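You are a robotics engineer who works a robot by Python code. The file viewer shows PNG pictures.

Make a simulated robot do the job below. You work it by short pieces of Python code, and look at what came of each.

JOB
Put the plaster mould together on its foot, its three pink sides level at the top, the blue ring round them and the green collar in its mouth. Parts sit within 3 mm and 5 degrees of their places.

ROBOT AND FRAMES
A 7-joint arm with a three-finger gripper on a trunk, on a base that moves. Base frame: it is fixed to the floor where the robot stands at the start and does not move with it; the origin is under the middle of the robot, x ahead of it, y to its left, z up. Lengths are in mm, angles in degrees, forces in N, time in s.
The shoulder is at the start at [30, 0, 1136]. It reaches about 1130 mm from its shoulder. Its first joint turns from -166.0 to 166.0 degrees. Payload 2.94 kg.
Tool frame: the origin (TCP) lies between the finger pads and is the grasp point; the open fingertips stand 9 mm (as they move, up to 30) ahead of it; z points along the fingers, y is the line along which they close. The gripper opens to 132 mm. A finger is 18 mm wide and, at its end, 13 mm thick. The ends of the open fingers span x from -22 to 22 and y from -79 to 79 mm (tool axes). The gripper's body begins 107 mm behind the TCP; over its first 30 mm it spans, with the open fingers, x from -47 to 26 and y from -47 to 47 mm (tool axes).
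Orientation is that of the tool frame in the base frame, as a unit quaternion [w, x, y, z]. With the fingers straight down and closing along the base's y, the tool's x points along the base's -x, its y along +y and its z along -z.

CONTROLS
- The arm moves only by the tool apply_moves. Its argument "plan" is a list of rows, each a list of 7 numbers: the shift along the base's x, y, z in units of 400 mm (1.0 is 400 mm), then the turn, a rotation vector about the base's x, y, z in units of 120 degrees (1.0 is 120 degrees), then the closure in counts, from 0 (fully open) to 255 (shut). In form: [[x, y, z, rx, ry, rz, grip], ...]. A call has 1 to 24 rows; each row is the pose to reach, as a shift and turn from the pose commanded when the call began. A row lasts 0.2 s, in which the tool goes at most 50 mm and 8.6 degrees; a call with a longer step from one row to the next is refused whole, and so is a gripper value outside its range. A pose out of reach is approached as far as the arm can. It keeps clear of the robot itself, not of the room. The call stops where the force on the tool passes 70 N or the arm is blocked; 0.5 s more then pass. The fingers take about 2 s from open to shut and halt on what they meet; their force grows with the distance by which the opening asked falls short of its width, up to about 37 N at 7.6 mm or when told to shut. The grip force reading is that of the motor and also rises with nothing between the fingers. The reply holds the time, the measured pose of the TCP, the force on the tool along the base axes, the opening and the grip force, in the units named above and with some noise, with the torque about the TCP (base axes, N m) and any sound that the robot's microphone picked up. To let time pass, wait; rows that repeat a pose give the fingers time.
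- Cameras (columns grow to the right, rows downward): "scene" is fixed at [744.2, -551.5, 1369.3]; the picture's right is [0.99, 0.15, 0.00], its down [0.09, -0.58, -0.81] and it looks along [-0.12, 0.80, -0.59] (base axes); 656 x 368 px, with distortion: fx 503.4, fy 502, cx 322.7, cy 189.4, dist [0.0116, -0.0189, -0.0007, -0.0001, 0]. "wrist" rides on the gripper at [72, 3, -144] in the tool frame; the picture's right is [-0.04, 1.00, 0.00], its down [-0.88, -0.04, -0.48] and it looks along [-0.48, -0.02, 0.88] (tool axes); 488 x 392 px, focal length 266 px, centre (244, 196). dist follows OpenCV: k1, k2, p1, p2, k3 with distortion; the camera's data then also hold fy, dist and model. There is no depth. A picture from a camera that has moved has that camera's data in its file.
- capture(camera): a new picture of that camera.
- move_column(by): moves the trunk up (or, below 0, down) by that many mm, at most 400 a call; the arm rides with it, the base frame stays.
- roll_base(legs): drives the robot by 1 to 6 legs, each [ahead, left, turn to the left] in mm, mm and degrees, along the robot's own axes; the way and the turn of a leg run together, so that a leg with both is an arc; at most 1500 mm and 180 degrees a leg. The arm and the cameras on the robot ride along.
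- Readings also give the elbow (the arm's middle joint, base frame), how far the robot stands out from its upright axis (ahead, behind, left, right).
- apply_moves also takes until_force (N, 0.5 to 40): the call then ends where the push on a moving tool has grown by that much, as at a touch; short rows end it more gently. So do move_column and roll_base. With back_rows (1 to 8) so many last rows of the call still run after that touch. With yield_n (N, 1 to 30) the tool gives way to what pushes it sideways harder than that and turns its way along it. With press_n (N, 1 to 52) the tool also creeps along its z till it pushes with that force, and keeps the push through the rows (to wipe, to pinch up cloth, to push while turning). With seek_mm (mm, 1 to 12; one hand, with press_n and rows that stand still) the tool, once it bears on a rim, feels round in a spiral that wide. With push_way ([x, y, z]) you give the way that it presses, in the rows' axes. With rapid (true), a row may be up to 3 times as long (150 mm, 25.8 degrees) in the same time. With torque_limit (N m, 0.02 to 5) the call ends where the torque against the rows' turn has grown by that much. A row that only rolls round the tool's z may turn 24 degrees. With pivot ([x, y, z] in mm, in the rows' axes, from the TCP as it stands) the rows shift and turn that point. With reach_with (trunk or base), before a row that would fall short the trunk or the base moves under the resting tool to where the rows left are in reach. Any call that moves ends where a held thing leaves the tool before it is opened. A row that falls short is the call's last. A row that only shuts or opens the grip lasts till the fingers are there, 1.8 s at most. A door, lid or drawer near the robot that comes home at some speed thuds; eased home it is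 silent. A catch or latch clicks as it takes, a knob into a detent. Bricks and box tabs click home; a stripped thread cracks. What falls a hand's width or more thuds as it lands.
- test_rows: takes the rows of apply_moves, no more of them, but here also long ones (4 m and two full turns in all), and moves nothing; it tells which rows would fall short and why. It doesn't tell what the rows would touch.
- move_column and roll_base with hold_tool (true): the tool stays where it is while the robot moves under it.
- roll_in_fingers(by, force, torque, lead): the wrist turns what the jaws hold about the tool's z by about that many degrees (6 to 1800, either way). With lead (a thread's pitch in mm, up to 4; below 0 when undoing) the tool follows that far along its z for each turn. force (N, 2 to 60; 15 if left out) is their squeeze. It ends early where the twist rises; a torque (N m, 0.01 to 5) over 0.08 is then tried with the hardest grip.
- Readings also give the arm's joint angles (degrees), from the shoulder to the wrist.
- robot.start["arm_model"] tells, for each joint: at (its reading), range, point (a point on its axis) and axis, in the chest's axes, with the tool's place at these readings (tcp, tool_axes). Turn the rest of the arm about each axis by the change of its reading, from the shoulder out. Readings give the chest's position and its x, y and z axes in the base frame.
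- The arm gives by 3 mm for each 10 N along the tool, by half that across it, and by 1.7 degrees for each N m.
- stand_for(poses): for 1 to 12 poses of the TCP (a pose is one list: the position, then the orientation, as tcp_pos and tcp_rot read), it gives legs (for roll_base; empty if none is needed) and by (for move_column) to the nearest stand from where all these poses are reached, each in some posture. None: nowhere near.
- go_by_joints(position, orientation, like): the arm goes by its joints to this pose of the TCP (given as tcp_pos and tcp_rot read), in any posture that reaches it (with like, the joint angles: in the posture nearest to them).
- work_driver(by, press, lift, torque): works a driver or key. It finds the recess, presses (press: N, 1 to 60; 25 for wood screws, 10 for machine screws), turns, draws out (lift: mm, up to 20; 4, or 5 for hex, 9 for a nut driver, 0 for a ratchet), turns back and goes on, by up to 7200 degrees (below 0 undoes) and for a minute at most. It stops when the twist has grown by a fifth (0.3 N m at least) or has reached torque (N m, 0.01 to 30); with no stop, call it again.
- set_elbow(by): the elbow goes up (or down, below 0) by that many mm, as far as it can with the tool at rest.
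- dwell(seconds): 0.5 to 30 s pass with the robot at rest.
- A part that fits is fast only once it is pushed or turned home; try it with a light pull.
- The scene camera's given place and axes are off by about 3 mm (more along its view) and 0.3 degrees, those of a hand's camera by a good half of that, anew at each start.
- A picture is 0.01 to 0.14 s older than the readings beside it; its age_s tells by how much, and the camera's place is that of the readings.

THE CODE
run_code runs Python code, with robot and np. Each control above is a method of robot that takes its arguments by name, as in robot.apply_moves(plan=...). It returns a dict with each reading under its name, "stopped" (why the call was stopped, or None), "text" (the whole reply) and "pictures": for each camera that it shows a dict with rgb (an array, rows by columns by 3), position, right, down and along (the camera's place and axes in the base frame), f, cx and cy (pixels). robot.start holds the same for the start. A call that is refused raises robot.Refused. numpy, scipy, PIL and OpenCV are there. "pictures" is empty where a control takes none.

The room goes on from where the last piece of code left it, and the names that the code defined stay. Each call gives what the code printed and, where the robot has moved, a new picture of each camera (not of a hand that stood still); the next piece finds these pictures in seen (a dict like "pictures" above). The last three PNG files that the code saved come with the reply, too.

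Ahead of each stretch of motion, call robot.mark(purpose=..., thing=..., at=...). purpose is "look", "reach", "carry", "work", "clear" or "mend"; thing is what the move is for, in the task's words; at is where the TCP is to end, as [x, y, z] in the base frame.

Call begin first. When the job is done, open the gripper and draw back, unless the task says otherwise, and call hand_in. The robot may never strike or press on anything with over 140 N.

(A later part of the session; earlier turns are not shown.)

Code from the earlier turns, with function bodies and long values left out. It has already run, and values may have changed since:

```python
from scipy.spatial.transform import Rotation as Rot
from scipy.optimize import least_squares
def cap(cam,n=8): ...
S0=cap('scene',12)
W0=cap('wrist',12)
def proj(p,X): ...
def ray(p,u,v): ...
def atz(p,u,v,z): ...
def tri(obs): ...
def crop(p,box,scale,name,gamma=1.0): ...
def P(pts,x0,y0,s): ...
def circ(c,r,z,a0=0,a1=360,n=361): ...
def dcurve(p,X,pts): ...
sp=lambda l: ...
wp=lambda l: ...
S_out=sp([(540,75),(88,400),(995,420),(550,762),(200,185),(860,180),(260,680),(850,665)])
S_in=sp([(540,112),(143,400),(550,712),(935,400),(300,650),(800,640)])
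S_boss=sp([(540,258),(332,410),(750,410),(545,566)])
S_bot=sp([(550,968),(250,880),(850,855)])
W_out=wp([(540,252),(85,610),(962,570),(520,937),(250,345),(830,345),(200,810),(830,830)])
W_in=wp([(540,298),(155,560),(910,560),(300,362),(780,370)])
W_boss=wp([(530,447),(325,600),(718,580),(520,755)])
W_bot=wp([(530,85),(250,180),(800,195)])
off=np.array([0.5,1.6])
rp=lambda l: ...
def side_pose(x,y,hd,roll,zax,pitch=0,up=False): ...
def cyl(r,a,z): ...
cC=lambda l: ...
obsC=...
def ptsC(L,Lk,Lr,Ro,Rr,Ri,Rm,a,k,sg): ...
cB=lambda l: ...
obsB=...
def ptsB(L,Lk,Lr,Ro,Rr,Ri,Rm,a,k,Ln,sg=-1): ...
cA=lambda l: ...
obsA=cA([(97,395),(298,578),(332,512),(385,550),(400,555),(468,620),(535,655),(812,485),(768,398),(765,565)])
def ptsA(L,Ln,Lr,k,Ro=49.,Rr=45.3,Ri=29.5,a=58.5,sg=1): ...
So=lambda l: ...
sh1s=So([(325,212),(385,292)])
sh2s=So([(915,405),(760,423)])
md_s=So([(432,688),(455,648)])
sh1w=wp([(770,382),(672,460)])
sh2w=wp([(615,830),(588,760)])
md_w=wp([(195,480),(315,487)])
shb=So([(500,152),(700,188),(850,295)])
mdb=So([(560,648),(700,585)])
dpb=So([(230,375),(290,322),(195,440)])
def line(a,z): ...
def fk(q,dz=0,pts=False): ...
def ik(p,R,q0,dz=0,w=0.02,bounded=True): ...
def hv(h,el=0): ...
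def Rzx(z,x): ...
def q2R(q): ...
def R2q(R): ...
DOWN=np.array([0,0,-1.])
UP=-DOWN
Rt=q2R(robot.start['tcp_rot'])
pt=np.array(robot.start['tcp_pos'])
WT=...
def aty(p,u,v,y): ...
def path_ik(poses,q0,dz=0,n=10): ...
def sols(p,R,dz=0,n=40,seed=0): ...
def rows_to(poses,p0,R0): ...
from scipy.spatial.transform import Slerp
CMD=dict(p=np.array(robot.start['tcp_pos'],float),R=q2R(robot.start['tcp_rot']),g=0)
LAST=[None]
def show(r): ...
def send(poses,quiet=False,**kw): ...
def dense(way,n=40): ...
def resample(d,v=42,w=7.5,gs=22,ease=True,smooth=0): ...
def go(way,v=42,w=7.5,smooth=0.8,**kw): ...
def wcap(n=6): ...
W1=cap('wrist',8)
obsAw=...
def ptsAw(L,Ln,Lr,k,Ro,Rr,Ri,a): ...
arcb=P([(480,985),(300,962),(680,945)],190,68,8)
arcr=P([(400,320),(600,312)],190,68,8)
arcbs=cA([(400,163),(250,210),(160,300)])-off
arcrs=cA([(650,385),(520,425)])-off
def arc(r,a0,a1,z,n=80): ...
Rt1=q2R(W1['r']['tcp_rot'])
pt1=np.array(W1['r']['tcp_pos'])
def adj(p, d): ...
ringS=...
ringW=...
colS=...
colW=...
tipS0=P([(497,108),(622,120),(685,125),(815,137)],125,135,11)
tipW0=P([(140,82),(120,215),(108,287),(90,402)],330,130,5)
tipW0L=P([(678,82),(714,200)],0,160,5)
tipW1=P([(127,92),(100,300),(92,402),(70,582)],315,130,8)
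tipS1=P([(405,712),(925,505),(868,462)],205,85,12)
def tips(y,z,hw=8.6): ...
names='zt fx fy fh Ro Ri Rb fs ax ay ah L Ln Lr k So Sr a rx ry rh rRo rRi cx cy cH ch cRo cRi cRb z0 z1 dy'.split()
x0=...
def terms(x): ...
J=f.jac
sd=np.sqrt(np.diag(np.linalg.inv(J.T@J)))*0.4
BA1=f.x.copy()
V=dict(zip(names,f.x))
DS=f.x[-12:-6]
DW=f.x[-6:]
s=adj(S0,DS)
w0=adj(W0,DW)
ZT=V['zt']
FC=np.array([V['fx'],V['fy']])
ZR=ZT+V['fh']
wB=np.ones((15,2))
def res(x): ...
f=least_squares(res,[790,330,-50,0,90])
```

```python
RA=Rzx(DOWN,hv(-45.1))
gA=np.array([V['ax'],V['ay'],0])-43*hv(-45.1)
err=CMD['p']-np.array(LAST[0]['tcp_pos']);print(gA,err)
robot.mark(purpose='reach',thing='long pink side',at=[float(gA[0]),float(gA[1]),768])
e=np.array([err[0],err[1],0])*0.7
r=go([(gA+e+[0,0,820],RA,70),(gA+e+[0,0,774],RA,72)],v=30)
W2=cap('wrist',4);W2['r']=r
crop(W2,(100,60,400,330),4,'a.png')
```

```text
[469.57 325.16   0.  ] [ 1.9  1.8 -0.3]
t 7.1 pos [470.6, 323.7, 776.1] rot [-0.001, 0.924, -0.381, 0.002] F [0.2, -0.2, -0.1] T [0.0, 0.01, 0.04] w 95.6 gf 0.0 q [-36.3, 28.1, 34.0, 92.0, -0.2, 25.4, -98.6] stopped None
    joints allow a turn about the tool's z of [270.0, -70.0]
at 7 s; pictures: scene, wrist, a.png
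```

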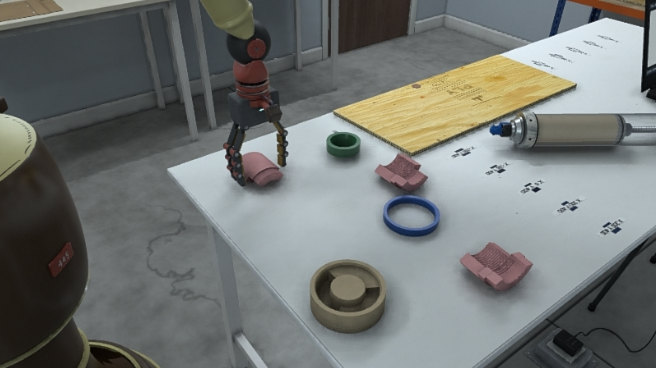

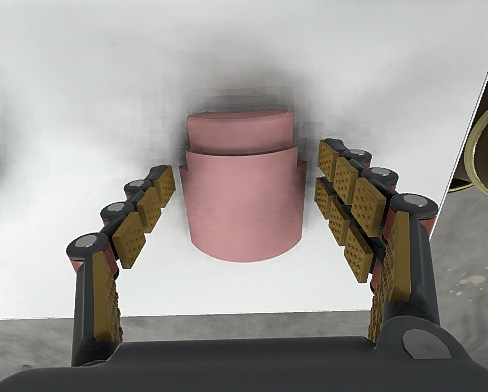

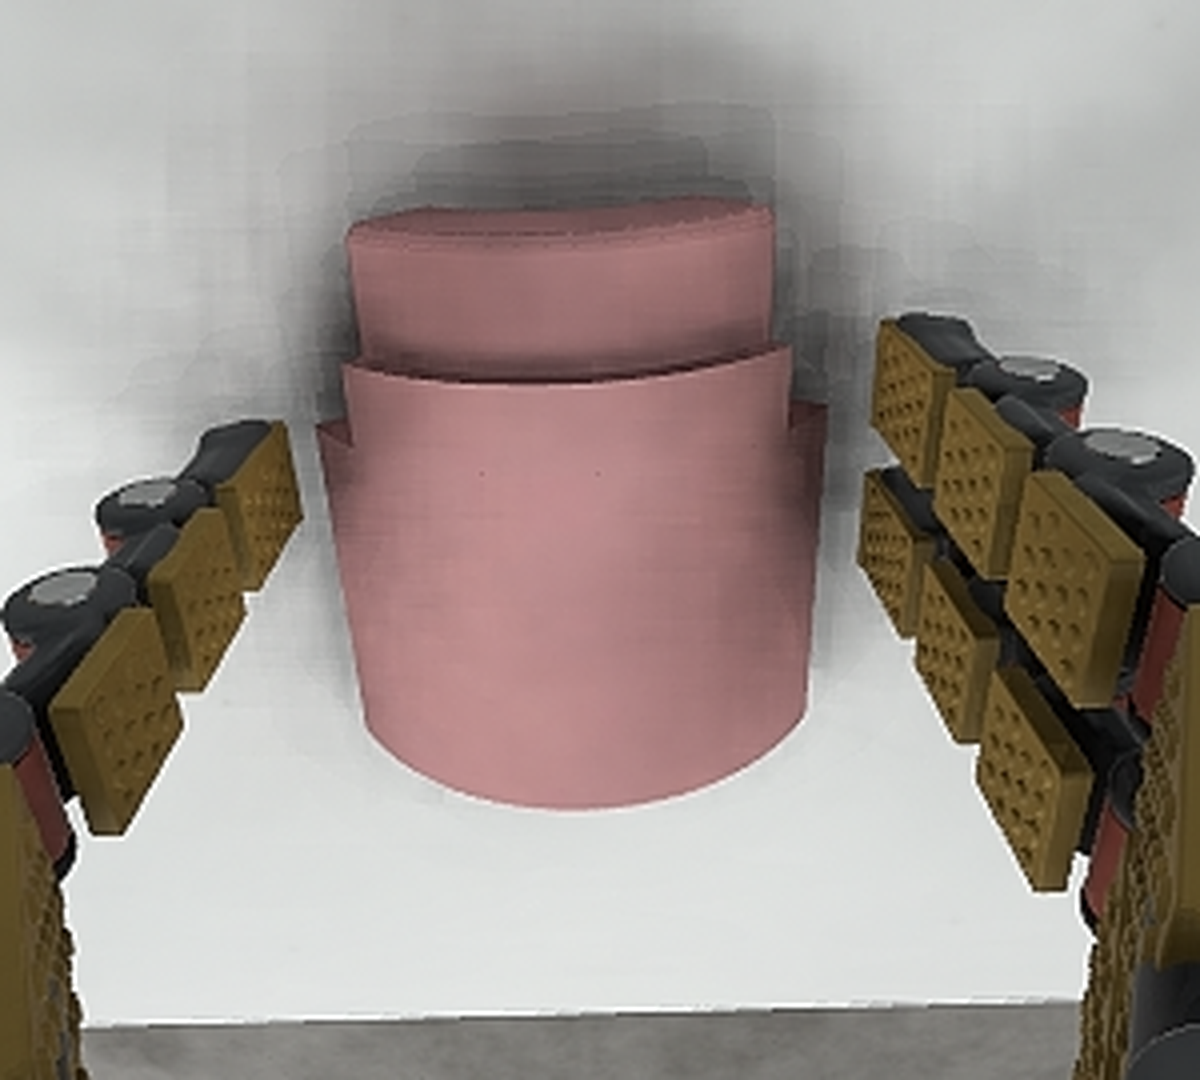

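```python
obsAw2=P([(317,427),(353,447),(344,367),(363,361),(349,236),(366,722),(827,407),(788,428),(791,345),(769,345),(775,214),(806,707)],100,60,4)
arcb2=P([(580,808),(450,782),(720,778)],100,60,4);arcr2=P([(540,384),(680,372)],100,60,4)
w1=adj(W1,DW);w2=adj(W2,DW)
def res(x):
    L,Ln,Lr,k,Ro,Rr,a=x[4:11];Ri=29.5
    R,t=side_pose(*x[:3],0,x[3]-Ri*np.cos(np.radians(a)),up=True);tf=lambda X:X@R.T+t;r=[]
    for p,o,b,rr in((w1,obsAw,arcb,arcr),(w2,obsAw2,arcb2,arcr2)):
        r+=[(proj(p,tf(ptsAw(L,Ln,Lr,k,Ro,Rr,Ri,a)))-o).ravel(),dcurve(p,tf(arc(Ro,-a,a,-L)),b),dcurve(p,tf(arc(Ro,-a,a,-Lr)),rr)]
    return np.concatenate(r)
f=least_squares(res,[503,300,-45,738,100,34,20,15,49,45,58.5]);print(f.x,f.fun)
J=f.jac;print('sd',np.sqrt(np.diag(np.linalg.inv(J.T@J)))*0.5)
wt=adj(WT,DW)
for uv in P([(880,322),(871,398),(864,470),(860,566)],100,60,4): print('R',aty(wt,*uv,48.2))
for uv in P([(287,424),(302,517)],100,60,4): print('L',aty(wt,*uv,-48.2))
Rm_=q2R(W2['r']['tcp_rot']);pm=np.array(W2['r']['tcp_pos']);print(Rm_.T@(np.array([f.x[0],f.x[1],f.x[3]])-pm))
```

```text
[499.79 295.27 -45.   746.    95.26  33.35  19.54  16.85  48.15  44.11  61.04] [ 0.13 -0.87  0.64  0.9  -0.2  -0.29  0.07  1.23 -0.3   1.02  0.01  0.28 -0.54 -0.78 -0.68  0.8  -0.44 -0.21 -0.7   0.88 -0.52  0.8  -0.43  0.16 -1.51 -0.46
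 -0.39  0.9   0.41 -0.23 -0.66  0.6   0.51 -0.43 -0.81  0.35 -1.05 -0.6  -0.92  0.32  0.68  0.5  -0.95  0.12  0.85  0.55 -0.09  0.5  -1.37  0.4  -0.25  0.18
  0.53 -0.35  0.8   0.03  0.58  0.54]
sd [0.15 0.16 0.1  0.81 0.41 0.25 0.2  0.53 0.47 0.48 0.89]
R [21.43 48.2  20.21]
R [ 8.34 48.2  21.34]
R [-4.71 48.2  21.55]
R [-21.74  48.2   18.46]
L [  8.28 -48.2   20.47]
L [ -8.38 -48.2   19.29]
[40.66 -0.3  30.22]
at 7 s; pictures: none, as the robot has not moved
```

```python
p0=CMD['p'].copy()
r=send([(p0+[-0.5,0.7,-2.0*i],RA,72) for i in range(1,9)],until_force=2.5)
print(r['text'])
```

```text
t 9.3 pos [469.0, 325.2, 762.9] rot [-0.001, 0.924, -0.381, 0.002] F [0.6, -0.1, 0.2] T [0.01, 0.04, 0.02] w 95.6 gf 0.1 q [-36.5, 29.3, 34.5, 91.4, -0.2, 24.4, -98.4] stopped stopped in row 8: the force on the tool changed by as much as was asked; the commanded pose now lies on the row's line, as far along as the tool got
    joints allow a turn about the tool's z of [270.0, -70.0]
    stopped in row 8 the force on the tool changed by as much as was asked; the commanded pose now lies on the row's line, as far along as the tool got
clock: 9.3
tcp_pos: [469.0, 325.2, 762.9]
tcp_rot: [-0.001, 0.924, -0.381, 0.002]
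wrist_force: [0.6, -0.1, 0.2]
ft_torque: [0.01, 0.04, 0.02]
width: 95.6
gripper_force: 0.1
joint angles: [-36.5, 29.3, 34.5, 91.4, -0.2, 24.4, -98.4]
elbow: [296.1, 194.5, 1392.4]
joints allow a turn about the tool's z of: [270.0, -70.0]
trunk travel left (down, up): [-200.0, 340.0]
robot x, y, heading: [0.3, 1.7, 0.2]
stands out: [541.0, 270.0, 389.0, 270.0]
chest position: [4.3, 3.6, 1135.4]
chest axes: [[1.0, 0.0, -0.0043], [0.0, 1.0, -0.0037], [0.0043, 0.0037, 1.0]]
stopped in row 8: the force on the tool changed by as much as was asked; the commanded pose now lies on the row's line, as far along as the tool got
at 9 s; pictures: scene, wrist
```

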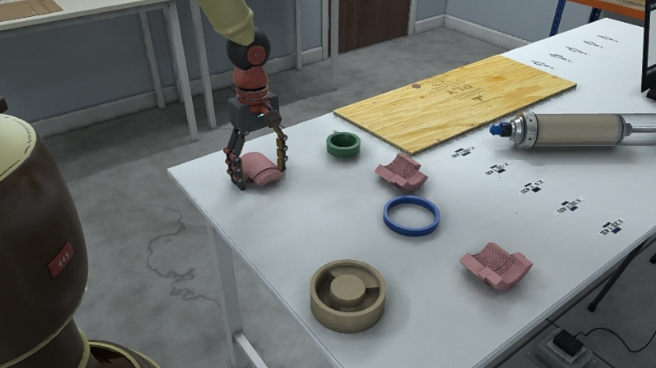

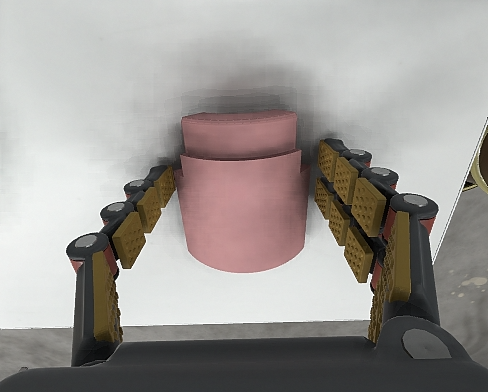

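```python
p0=CMD['p'].copy();R0=CMD['R'].copy()
r=send([(p0+[0,0,4.5],R0,76),(p0+[0,0,4.5],R0,108),(p0+[0,0,4.5],R0,108),(p0+[0,0,4.5],R0,108)])
W3=cap('wrist',4);W3['r']=r
crop(W3,(100,60,400,330),4,'a.png')
S3=cap('scene',6);crop(S3,(215,130,300,200),12,'b.png',0.7)
```

```text
t 11.1 pos [468.7, 325.6, 766.9] rot [-0.001, 0.924, -0.381, 0.002] F [0.8, -0.5, 0.5] T [-0.02, -0.02, 0.04] w 85.6 gf 33.4 q [-36.6, 29.0, 34.3, 91.5, -0.2, 24.8, -98.3] stopped None
    mean force [0.72, -0.41, 1.21]
    joints allow a turn about the tool's z of [270.0, -70.0]
at 11 s; pictures: scene, wrist, a.png, b.png
```

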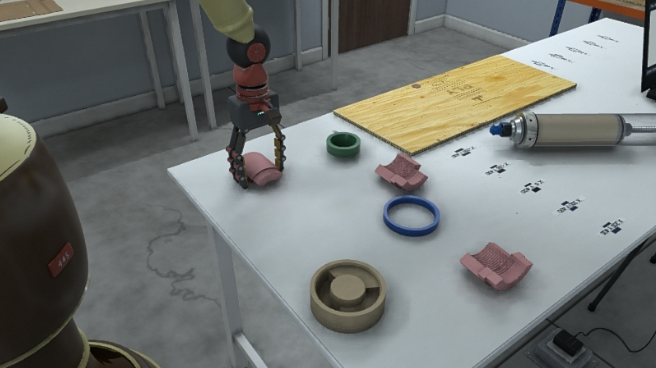

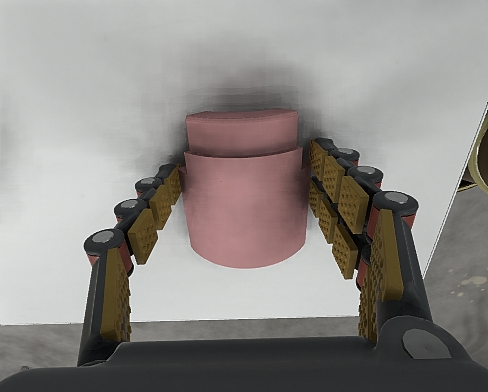

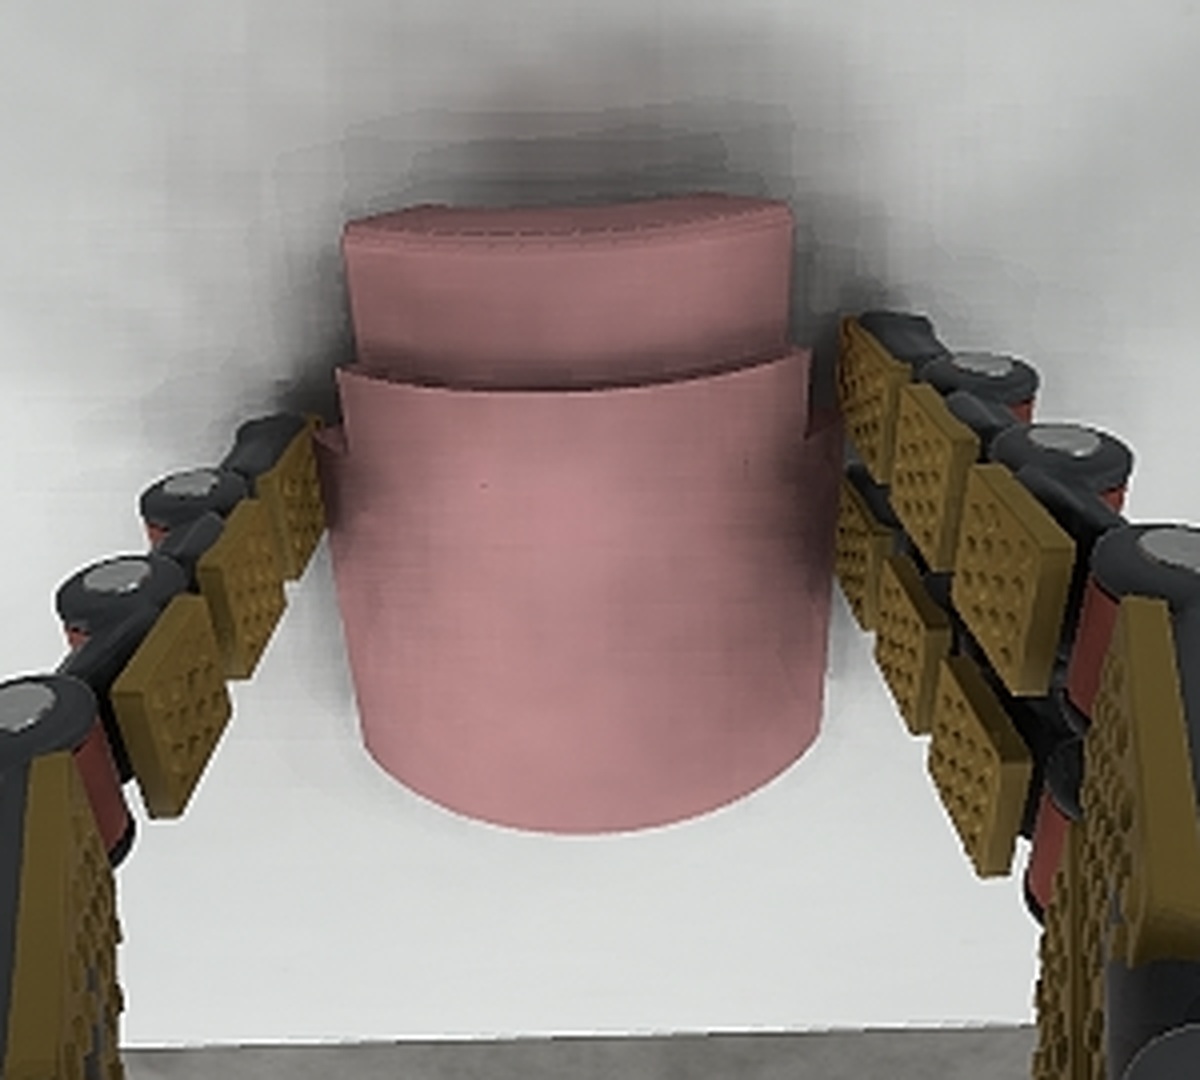

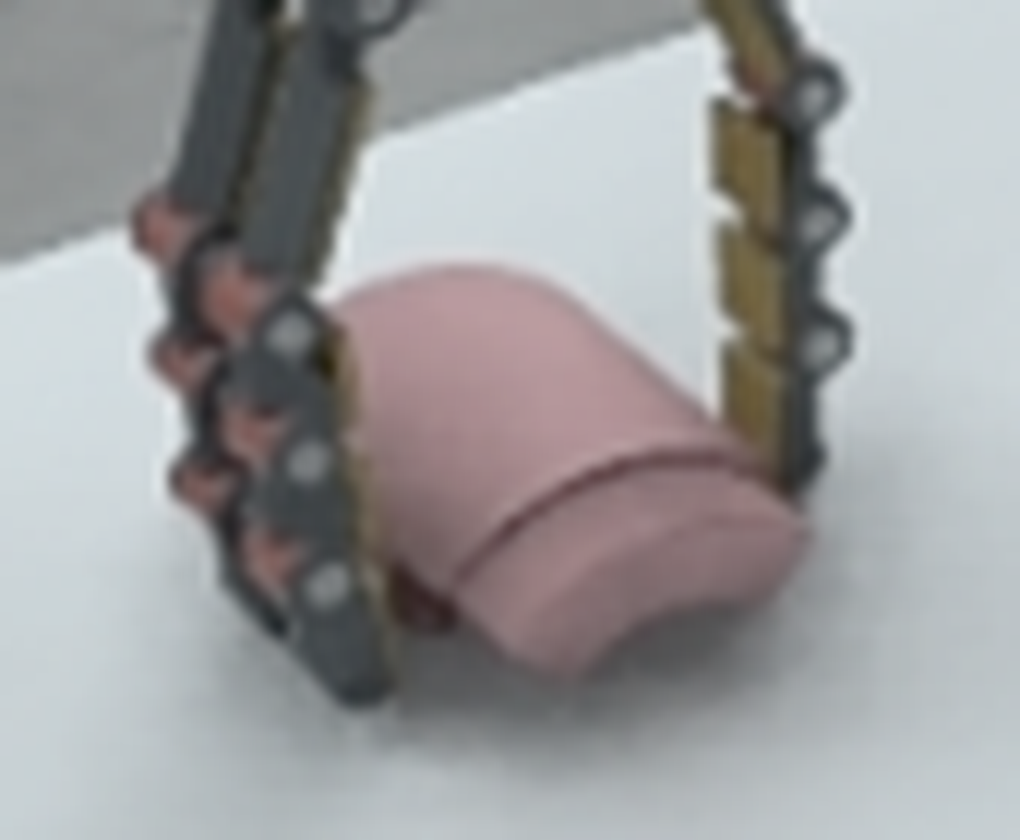

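```python
obsAw3=P([(315,432),(346,452),(336,370),(358,364),(342,236),(366,748),(840,415),(806,437),(810,349),(786,349),(793,212),(821,730)],100,60,4)
arcb3=P([(590,833),(450,806),(730,803)],100,60,4);arcr3=P([(540,393),(690,380)],100,60,4)
tipW2=P([(880,322),(871,398),(864,470),(860,566)],100,60,4);tipW2L=P([(287,424),(302,517)],100,60,4)
wA=np.ones((12,2));wA[[0,1,3,6,7,9],1]=0.3
def terms2(x):
    T=terms(x[:-1]);v=dict(zip(names,x));n=len(names);dw=x[n+6:n+12];zt=v['zt'];z2=x[-1]
    L,Ln,Lr,k,Ro,Rr,a=[v[q] for q in 'L Ln Lr k So Sr a'.split()];Ri=29.5
    R,t=side_pose(v['ax'],v['ay'],v['ah'],0,zt-Ri*np.cos(np.radians(a)),up=True);tf=lambda X:X@R.T+t
    p=adj(W2,dw);wt=adj(WT,dw)
    T['A2']=np.concatenate([((proj(p,tf(ptsAw(L,Ln,Lr,k,Ro,Rr,Ri,a)))-obsAw2)*wA).ravel(),dcurve(p,tf(arc(Ro,-a,a,-L)),arcb2),dcurve(p,tf(arc(Ro,-a,a,-Lr)),arcr2)])*0.6
    y2=47.8+v['dy']
    T['t2']=np.concatenate([(proj(wt,tips(y2,z2))-tipW2).ravel()*.3,(proj(wt,[[8.6,-y2,z2],[-8.6,-y2,z2]])-tipW2L).ravel()*.3])
    T['c']=np.array([(zt+z2+0.5-762.6)*1.0,(2*Ro*np.sin(np.radians(a))-86.2)*0.8])
    return T
f=least_squares(lambda x:np.concatenate(list(terms2(x).values())),list(BA1)+[20],loss='soft_l1',f_scale=0.7)
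J=f.jac;sd=np.sqrt(np.diag(np.linalg.inv(J.T@J)))*0.4
print({k:(round(a,1),round(b,1)) for k,a,b in zip(names,f.x.tolist(),sd.tolist())});print(f.x[-13:],sd[-13:])
for k,t in terms2(f.x).items(): print(k,np.sqrt((t**2).mean()).round(2),np.abs(t).max().round(2))
BA2=f.x.copy();V=dict(zip(names,f.x));DS=f.x[-13:-7];DW=f.x[-7:-1]
ZT=V['zt'];FC=np.array([V['fx'],V['fy']]);ZR=ZT+V['fh']
wt=adj(WT,DW)
# in-hand pose of A
Rg=q2R(W3['r']['tcp_rot']);pg=np.array(W3['r']['tcp_pos'])
Ra,ta=side_pose(V['ax'],V['ay'],V['ah'],0,ZT-29.5*np.cos(np.radians(V['a'])),up=True)
Rh0=Rg.T@Ra;th0=Rg.T@(ta-pg);print(Rh0,th0)
def res(x):
    R=Rot.from_rotvec(np.radians(x[3:6])).as_matrix()@Rh0;tf=lambda X:X@R.T+th0+x[:3]
    L,Ln,Lr,k,Ro,Rr,a=[V[q] for q in 'L Ln Lr k So Sr a'.split()]
    return np.concatenate([((proj(wt,tf(ptsAw(L,Ln,Lr,k,Ro,Rr,29.5,a)))-obsAw3)*wA).ravel(),dcurve(wt,tf(arc(Ro,-a,a,-L)),arcb3),dcurve(wt,tf(arc(Ro,-a,a,-Lr)),arcr3),x[3:5]*2])
f=least_squares(res,np.zeros(6));print(f.x,f.fun)
RhA=Rot.from_rotvec(np.radians(f.x[3:6])).as_matrix()@Rh0;thA=th0+f.x[:3];print(RhA,thA)
```

```text
{'zt': (742.7, 2.1), 'fx': (697.8, 0.9), 'fy': (-1.7, 0.7), 'fh': (39.1, 0.6), 'Ro': (59.3, 0.3), 'Ri': (52.1, 0.3), 'Rb': (27.1, 0.3), 'fs': (-2.0, 0.6), 'ax': (499.6, 0.3), 'ay': (295.5, 0.3), 'ah': (-45.0, 0.2), 'L': (96.9, 0.4), 'Ln': (33.9, 0.4), 'Lr': (19.8, 0.3), 'k': (16.7, 0.6), 'So': (49.0, 0.4), 'Sr': (44.7, 0.5), 'a': (60.8, 0.9), 'rx': (795.0, 0.9), 'ry': (232.0, 1.1), 'rh': (14.6, 0.6), 'rRo': (54.1, 0.4), 'rRi': (47.3, 0.4), 'cx': (633.7, 0.6), 'cy': (457.1, 0.7), 'cH': (31.0, 0.6), 'ch': (22.1, 0.5), 'cRo': (39.5, 0.2), 'cRi': (30.6, 0.2), 'cRb': (22.5, 0.3), 'z0': (5.3, 2.0), 'z1': (16.1, 2.1), 'dy': (0.3, 0.3)}
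[ 2.67 -2.12  0.01 -0.18 -0.38 -0.07  0.66 -0.44  1.02 -0.09 -0.12 -0.06 19.52] [1.75 1.88 2.43 0.08 0.09 0.11 0.36 1.   1.8  0.08 0.09 0.1  2.13]
foot 0.42 1.34
A 0.43 1.17
ring 0.41 1.07
col 0.23 0.54
tips 0.22 0.61
prior 0.24 0.5
A2 0.35 0.97
t2 0.6 2.01
c 0.36 0.48
[[ 0. -0.  1.]
 [-0.  1.  0.]
 [-1. -0.  0.]] [43.02 -0.35 38.68]
[-0.76 -0.01  0.56  0.08 -0.17 -0.49] [-1.14  0.19  1.13  0.64  0.02  0.17  0.67 -0.08 -0.15 -0.67 -0.12 -0.77  1.47 -0.25 -0.52  0.33 -0.22  0.17 -0.41 -0.37 -0.66 -0.05  0.21 -0.21 -0.21  0.72
  0.01  0.31  0.29  0.17 -0.35]
[[ 0.01  0.    1.  ]
 [-0.    1.   -0.  ]
 [-1.   -0.    0.01]] [42.27 -0.36 39.24]
at 11 s; pictures: none, as the robot has not moved
```

```python
def side_target(ang,ztop,c=None,dr=0):
    c=FC if c is None else c
    ex=hv(ang);return np.stack([ex,np.cross(UP,ex),UP],1),np.array([c[0],c[1],ztop])+dr*ex
def tool_for(Rs,ts,Rh,th):
    R=Rs@Rh.T;return ts-R@th,R
RhA=np.array([[0,0,1.],[0,1,0],[-1,0,0]]);thA=np.array([42.3,-0.2,39.2])
pP,RP=tool_for(*side_target(195,ZR+97.5+18),RhA,thA);print(pP,RP)
qn=np.array(LAST[0]['joint angles'])
pL=CMD['p']+[0,0,70]
qL,_=ik(pL,CMD['R'],qn)
qP,e=ik(pP+[0,0,15],RP,np.array([12,47,35,103,153,95,-2.]));print(qL,qP,e)
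for s_ in np.linspace(0,1,11):
    q=qL+(qP-qL)*s_;p,R,ps=fk(q,pts=True);print(p.round(0),'z',R[:,2],'x',R[:,0],'wrist',ps[5].round(0))
```

```text
[659.98 -12.03 855.03] [[ 0.    0.26  0.97]
 [ 0.   -0.97  0.26]
 [ 1.    0.    0.  ]]
[-36.51  23.18  31.6   93.98  -0.28  31.03 -98.44] [ 12.57  45.55  35.91 105.26 152.27  95.95  -3.12] 0.0002811944782574726
[469. 325. 837.] z [ 0.  0. -1.] x [ 0.71 -0.7   0.  ] wrist [ 468.  325. 1105.]
[427. 295. 815.] z [-0.22  0.05 -0.98] x [ 0.29 -0.95 -0.12] wrist [ 485.  281. 1076.]
[392. 288. 807.] z [-0.39  0.2  -0.9 ] x [-0.19 -0.97 -0.13] wrist [ 497.  236. 1048.]
[375. 298. 812.] z [-0.48  0.4  -0.78] x [-0.62 -0.79 -0.03] wrist [ 503.  190. 1021.]
[384. 313. 825.] z [-0.45  0.63 -0.64] x [-0.87 -0.46  0.15] wrist [503. 145. 995.]
[419. 321. 842.] z [-0.29  0.83 -0.48] x [-0.92 -0.11  0.38] wrist [497. 100. 971.]
[475. 310. 858.] z [-0.05  0.94 -0.34] x [-0.78  0.18  0.6 ] wrist [487.  58. 948.]
[541. 270. 870.] z [ 0.26  0.94 -0.21] x [-0.53  0.32  0.79] wrist [472.  18. 926.]
[603. 200. 875.] z [ 0.56  0.82 -0.11] x [-0.26  0.31  0.91] wrist [452. -19. 906.]
[646. 103. 875.] z [ 0.81  0.58 -0.05] x [-0.07  0.18  0.98] wrist [428. -52. 887.]
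[660. -12. 870.] z [0.97 0.26 0.  ] x [-0.  0.  1.] wrist [401. -81. 870.]
at 11 s; pictures: none, as the robot has not moved
```

```python
def check(poses,q0=None,pr=True,dz=0):
    q=np.array(LAST[0]['joint angles'] if q0 is None else q0,float);out=[]
    for p,R,g in poses:
        qq,e=ik(p,R,q,dz,w=0.05);d=np.abs(qq-q).max();q=qq;out.append(q)
        if pr: print(np.round(p,0),q.round(0),'step %.0f err %.1f'%(d,e))
    return out
RA=CMD['R'].copy()
mid=Slerp([0,1],Rot.from_matrix([RA,RP]))([0.5]).as_matrix()[0];print(mid[:,2],mid[:,0],np.degrees(Rot.from_matrix(RP@RA.T).magnitude()))
zt_=hv(65,-40);ax_=np.cross(mid[:,2],zt_);Rmid=Rot.from_rotvec(ax_/np.linalg.norm(ax_)*np.arcsin(np.linalg.norm(ax_))).as_matrix()@mid
way=[(CMD['p']+[0,0,55],RA,108),(np.array([555,215,885.]),Rmid,108),(pP+[-8,10,25],RP,108),(pP,RP,108)]
poses=resample(dense(way),v=32,w=7.0,smooth=1.0);print(len(poses))
check(poses)
print(robot.test_rows(plan=rows_to(poses[:24],CMD['p'],CMD['R']))['text'])
```

```text
[ 0.72 -0.03 -0.69] [ 0.64 -0.33  0.69] 104.17870973638234
24
[469. 325. 783.] [-37.  28.  34.  92.  -0.  26. -98.] step 2 err 0.0
[471. 323. 810.] [-36.  26.  33.  93.  -0.  29. -99.] step 3 err 0.0
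[476. 316. 827.] [ -35.   22.   34.   96.    1.   24. -105.] step 6 err 0.0
[485. 305. 834.] [ -33.   18.   36.   98.    7.   18. -117.] step 12 err 0.0
[494. 293. 841.] [ -30.   12.   44.   97.   20.   14. -136.] step 19 err 0.1
[503. 282. 847.] [ -27.    1.   59.   89.   35.   14. -158.] step 22 err 0.1
[512. 270. 854.] [ -23.  -13.   80.   77.   43.   18. -172.] step 20 err 0.1
[521. 259. 860.] [ -21.  -24.   95.   66.   39.   24. -172.] step 15 err 17.0
[530. 247. 867.] [ -21.  -25.   95.   65.   36.   24. -172.] step 3 err 48.7
[539. 235. 873.] [ -20.  -26.   95.   64.   34.   25. -172.] step 2 err 80.9
[548. 223. 880.] [ -20.  -27.   95.   64.   31.   24. -172.] step 2 err 113.5
[557. 209. 884.] [ -21.  -29.   95.   66.   29.   21. -172.] step 3 err 138.6
[566. 190. 884.] [ -21.  -31.   95.   71.   24.   11. -172.] step 10 err 135.8
[575. 170. 884.] [ -21.  -32.   95.   76.   20.    1. -172.] step 10 err 131.7
[584. 150. 884.] [   0.   -6.   75.   90.  -58.  -42. -118.] step 78 err 0.2
[593. 130. 883.] [   2.   -8.   79.   88.  -51.  -44. -128.] step 10 err 0.0
[602. 110. 883.] [   3.  -10.   84.   86.  -45.  -47. -138.] step 9 err 0.0
[611.  90. 882.] [   4.  -10.   88.   83.  -39.  -51. -146.] step 8 err 0.0
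[620.  70. 882.] [   6.   -9.   91.   80.  -35.  -56. -154.] step 7 err 0.0
[629.  50. 881.] [   7.   -7.   94.   76.  -32.  -62. -160.] step 6 err 0.0
[638.  30. 881.] [   9.   -2.   95.   72.  -29.  -68. -166.] step 6 err 0.0
[647.  11. 879.] [  10.    3.   95.   68.  -28.  -75. -171.] step 7 err 0.0
[655.  -6. 869.] [  13.    9.   95.   63.  -29.  -78. -172.] step 5 err 9.4
[660. -12. 855.] [  13.   12.   95.   60.  -30.  -78. -172.] step 3 err 9.1
would fall short: row 8, 9, 10, 11, 12, 13, 14, 15, 16, 17, 18, 19, 20, 21, 22, 23, 24 (row 8: joint 3, 7 at its end (1 is at the shoulder); short by 6.0 mm and 3.0 degrees; another posture of the arm reaches the last pose; with reach_with the robot looks for a place from which the rows are in reach)
at 11 s; pictures: scene, wrist
```

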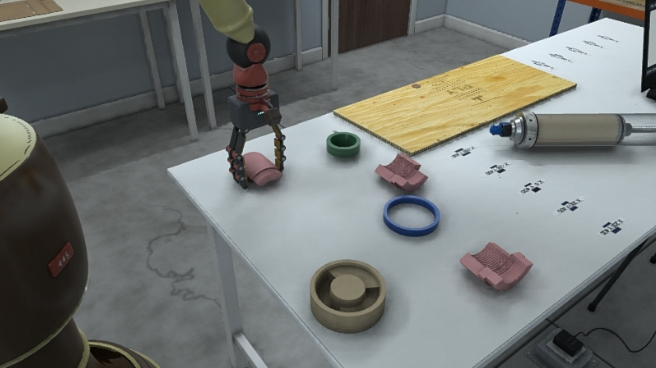

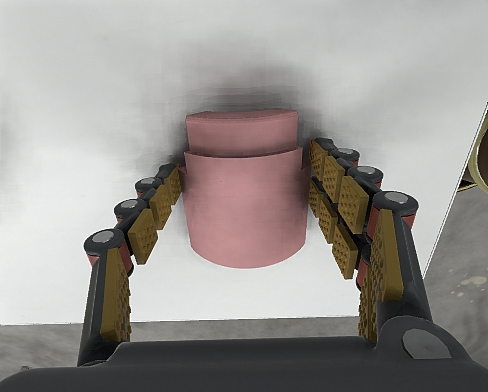

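```python
def wrist_path(qa,qb,pf,g0,g1=None,n=80,e6=1.6,e5=1.0):
    out=[];q=np.array(qa,float);g1=g0 if g1 is None else g1
    for s_ in np.linspace(0,1,n+1)[1:]:
        qq=qa+(qb-qa)*s_;qq[5]=qa[5]+(qb[5]-qa[5])*s_**e6;qq[4]=qa[4]+(qb[4]-qa[4])*s_**e5
        def res(x):
            z=qq.copy();z[[0,1,3]]=x;return fk(z)[0]-pf(s_)
        x=least_squares(res,q[[0,1,3]]).x;q=qq.copy();q[[0,1,3]]=x
        out.append((pf(s_),fk(q)[1],g0+(g1-g0)*s_,q.copy()))
    return out
pL=CMD['p']+[0,0,75];pE=pP+[0,0,22]
qL,_=ik(pL,RA,qn);qP,_=ik(pE,RP,np.array([12,47,35,103,153,95,-2.]))
pf=lambda s:pL+(pE-pL)*s+np.array([-25,20,25])*np.sin(np.pi*s)
wp_=wrist_path(qL,qP,pf,108)
d=dense([(pL,RA,108)])+[w[:3] for w in wp_]+[(pE+(pP-pE)*s,RP,108) for s in np.linspace(0,1,10)[1:]]
poses=resample(d,v=32,w=8.0,smooth=0.9);print(len(poses))
for w in wp_[::8]: print(w[0].round(0),w[1][:,2],w[3].round(0),fk(w[3],pts=True)[2][5].round(0))
idx=np.unique(np.linspace(0,len(poses)-1,24).round().astype(int))
print(robot.test_rows(plan=rows_to([poses[i] for i in idx],CMD['p'],CMD['R']))['text'])
```

```text
40
[470. 322. 844.] [-0.01  0.01 -1.  ] [-36.  22.  31.  94.   2.  32. -97.] [ 472.  318. 1112.]
[482. 294. 855.] [-0.08  0.14 -0.99] [-28.  21.  32.  95.  17.  33. -88.] [ 503.  257. 1119.]
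[494. 266. 865.] [-0.13  0.29 -0.95] [-20.  20.  32.  96.  32.  37. -78.] [ 528.  187. 1119.]
[508. 236. 874.] [-0.12  0.47 -0.87] [-12.  20.  33.  97.  47.  41. -69.] [ 540.  110. 1108.]
[524. 205. 881.] [-0.05  0.65 -0.76] [ -3.  22.  33.  99.  63.  47. -59.] [ 536.   32. 1084.]
[542. 172. 885.] [ 0.11  0.78 -0.62] [  4.  24.  34. 102.  78.  54. -50.] [ 513.  -37. 1050.]
[563. 137. 887.] [ 0.32  0.83 -0.46] [ 11.  28.  34. 105.  93.  61. -40.] [ 477.  -84. 1012.]
[585. 101. 887.] [ 0.55  0.77 -0.33] [ 15.  31.  34. 108. 108.  69. -30.] [ 439. -106.  975.]
[610.  62. 884.] [ 0.74  0.63 -0.22] [ 16.  35.  35. 110. 124.  78. -21.] [ 411. -107.  942.]
[636.  23. 881.] [ 0.89  0.44 -0.11] [ 15.  40.  35. 109. 139.  87. -11.] [398. -96. 910.]
would fall short: row 17, 18, 19, 20, 21, 22, 23, 24 (row 17: joint 3, 7 at its end (1 is at the shoulder); short by 3.0 mm and 43.0 degrees; another posture of the arm reaches the last pose; with reach_with the robot looks for a place from which the rows are in reach)
at 11 s; pictures: scene, wrist
```

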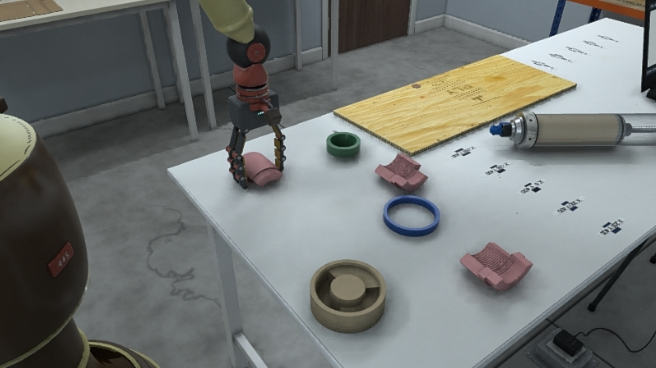

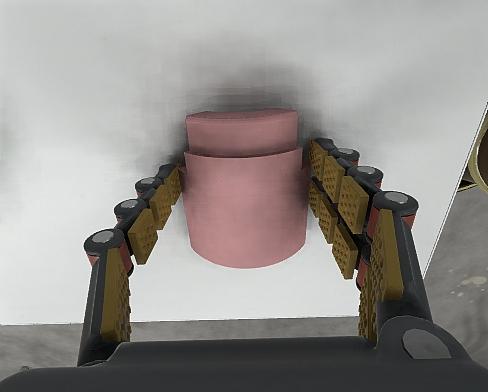

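```python
def rows_to(poses,p0,R0):
    out=[];prev=np.zeros(3)
    for p,R,g in poses:
        rv=np.degrees(Rot.from_matrix(R@R0.T).as_rotvec());n=np.linalg.norm(rv)
        if n>1e-6:
            alt=rv*(n-360)/n
            if np.linalg.norm(alt-prev)<np.linalg.norm(rv-prev): rv=alt
        prev=rv;out.append([float(v) for v in (np.array(p)-p0)/400]+[float(v) for v in rv/120]+[int(g)])
    return out
rw=rows_to([poses[i] for i in idx],CMD['p'],CMD['R']);print((np.array(rw)[:,3:6]*120).round(0).tolist())
print(robot.test_rows(plan=rw)['text'])
```

```text
[[0.0, -0.0, -0.0], [0.0, 0.0, -1.0], [2.0, 1.0, -9.0], [5.0, 5.0, -24.0], [7.0, 9.0, -39.0], [9.0, 11.0, -46.0], [11.0, 16.0, -61.0], [13.0, 21.0, -76.0], [16.0, 28.0, -90.0], [17.0, 32.0, -97.0], [18.0, 40.0, -111.0], [20.0, 49.0, -123.0], [21.0, 54.0, -130.0], [23.0, 65.0, -141.0], [25.0, 78.0, -152.0], [25.0, 85.0, -157.0], [27.0, 100.0, -164.0], [29.0, 118.0, -170.0], [32.0, 138.0, -171.0], [34.0, 150.0, -170.0], [40.0, 174.0, -162.0], [49.0, 200.0, -143.0], [54.0, 213.0, -128.0], [59.0, 221.0, -114.0]]
every row is in reach
at 11 s; pictures: scene, wrist
```

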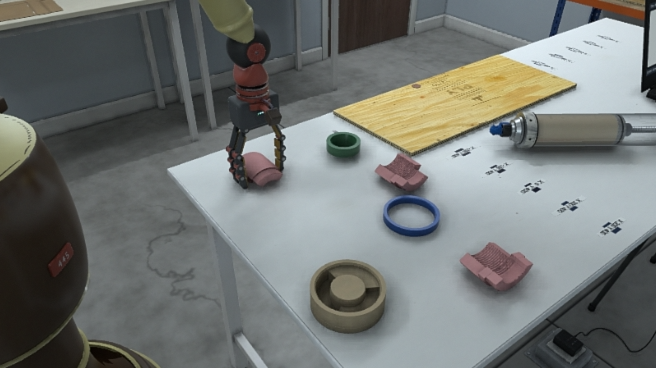

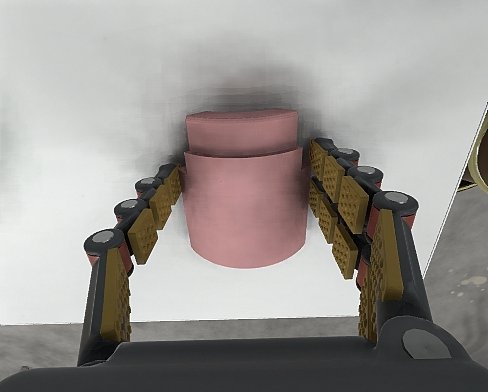

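```python
robot.mark(purpose='carry',thing='long pink side',at=[660,-12,809])
r=send(poses[:20])
Wm=r['pictures'].get('wrist')
if not r['stopped'] and r['width']>80:
    r=send(poses[20:])
W4=cap('wrist',8);W4['r']=r;S4=cap('scene',8)
crop(W4,(100,60,400,392),3,'a.png',0.8);crop(S4,(250,190,420,340),7,'b.png',0.7)
```

```text
t 13.0 pos [476.4, 306.8, 849.9] rot [-0.019, 0.835, -0.548, -0.048] F [0.4, -0.5, -0.4] T [-0.03, -0.01, 0.0] w 75.5 gf 0.1 q [-31.4, 20.9, 31.6, 95.3, 11.1, 32.7, -91.4] stopped stopped in row 8: the held thing left the tool; the commanded pose is now the measured one
    joints allow a turn about the tool's z of [260.0, -80.0]
    stopped in row 8 the held thing left the tool; the commanded pose is now the measured one
at 13 s; pictures: scene, wrist, a.png, b.png
```

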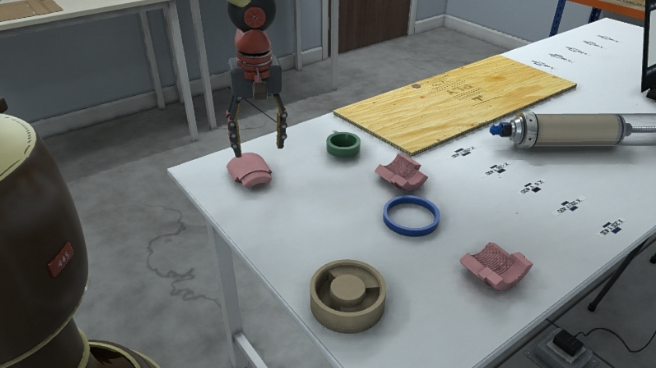

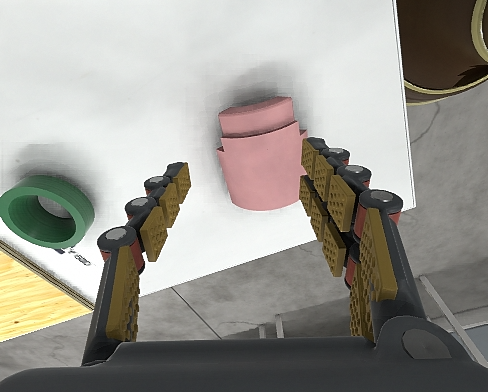

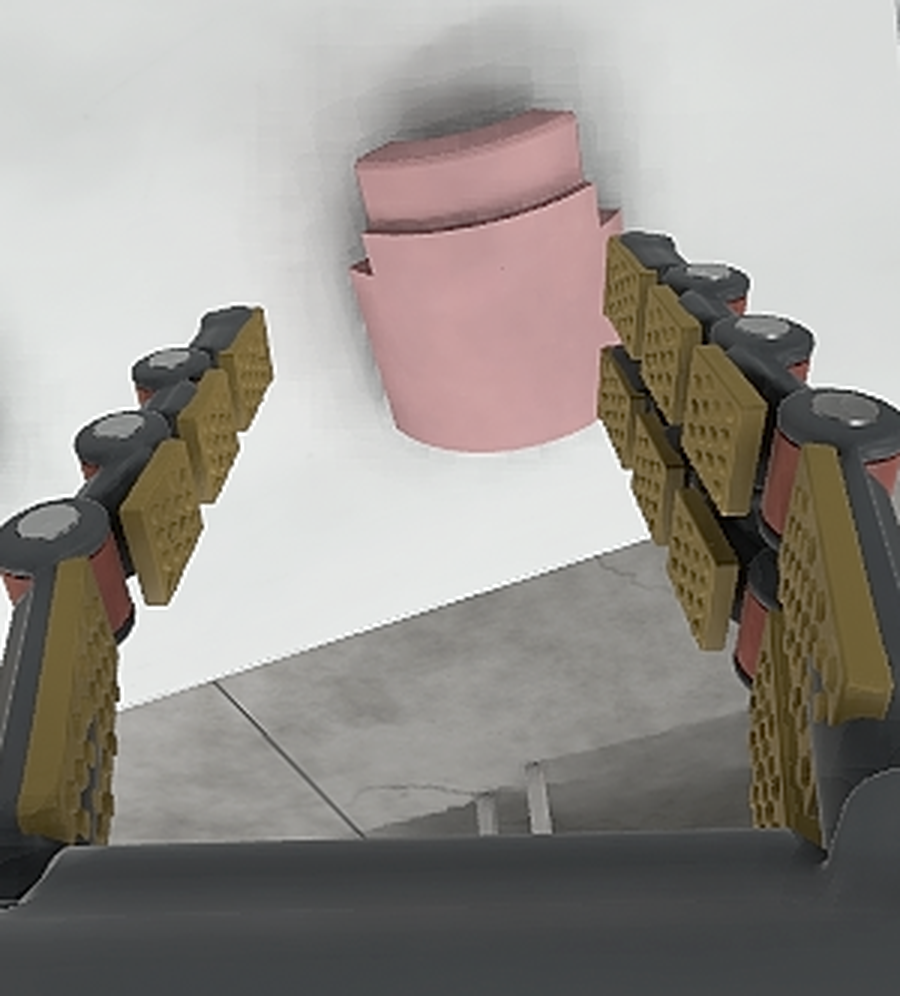

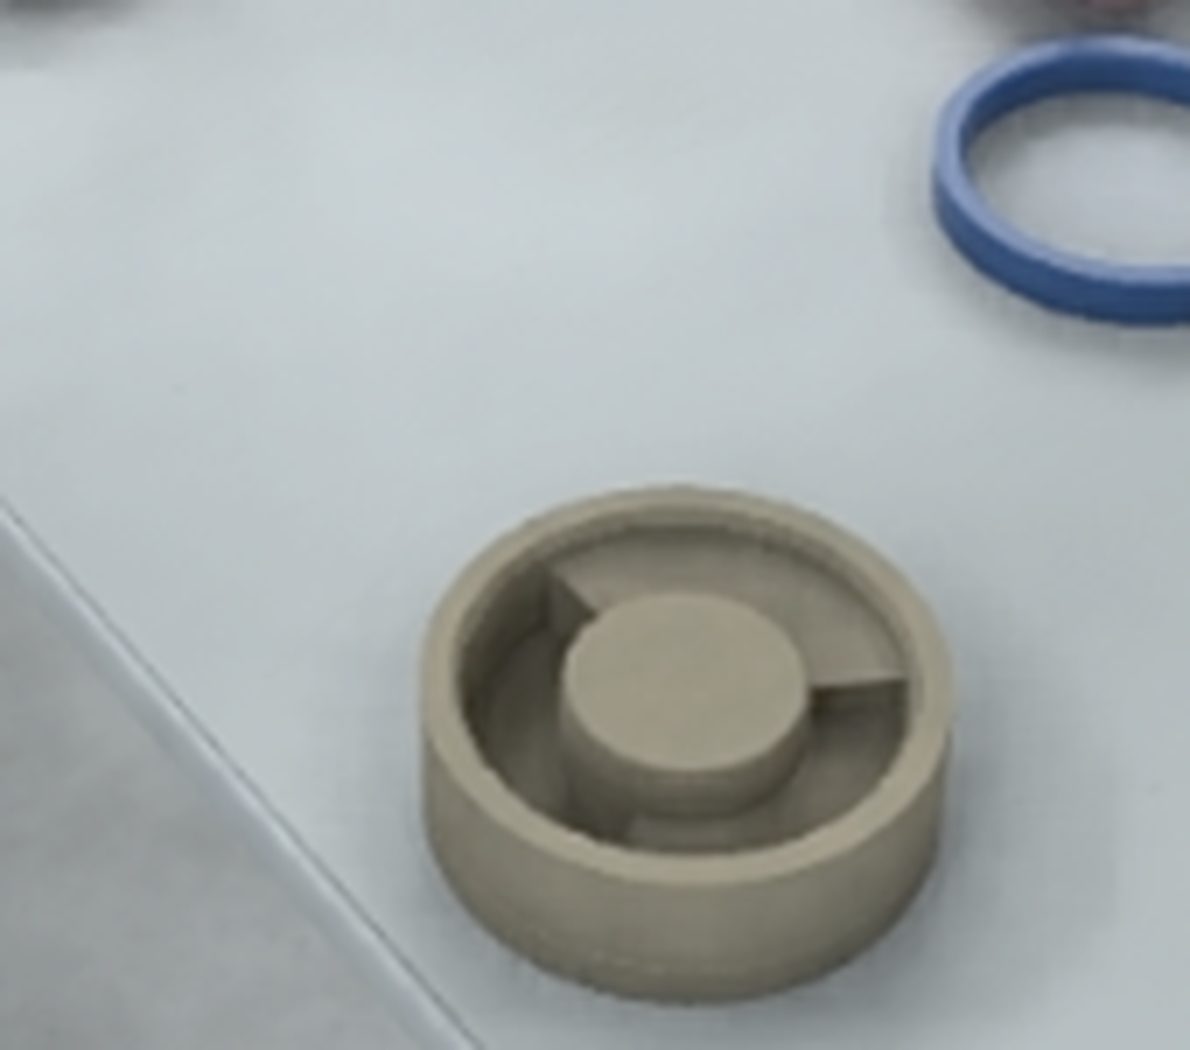

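```python
print(LAST[0]['text'])
crop(W3,(290,130,375,235),10,'a.png',0.55)
crop(W3,(130,140,205,270),9,'b.png',0.55)
crop(S3,(222,145,292,195),16,'c.png',0.55)
```

```text
clock: 13.0
tcp_pos: [476.4, 306.8, 849.9]
tcp_rot: [-0.019, 0.835, -0.548, -0.048]
wrist_force: [0.4, -0.5, -0.4]
ft_torque: [-0.03, -0.01, 0.0]
width: 75.5
gripper_force: 0.1
joint angles: [-31.4, 20.9, 31.6, 95.3, 11.1, 32.7, -91.4]
elbow: [269.0, 146.2, 1446.4]
joints allow a turn about the tool's z of: [260.0, -80.0]
trunk travel left (down, up): [-200.0, 340.0]
robot x, y, heading: [0.3, 1.7, 0.2]
stands out: [557.0, 270.0, 347.0, 270.0]
chest position: [4.0, 4.5, 1135.2]
chest axes: [[1.0, -0.0001, -0.004], [0.0001, 1.0, -0.0039], [0.004, 0.0039, 1.0]]
stopped in row 8: the held thing left the tool; the commanded pose is now the measured one
at 13 s; pictures: a.png, b.png, c.png
```

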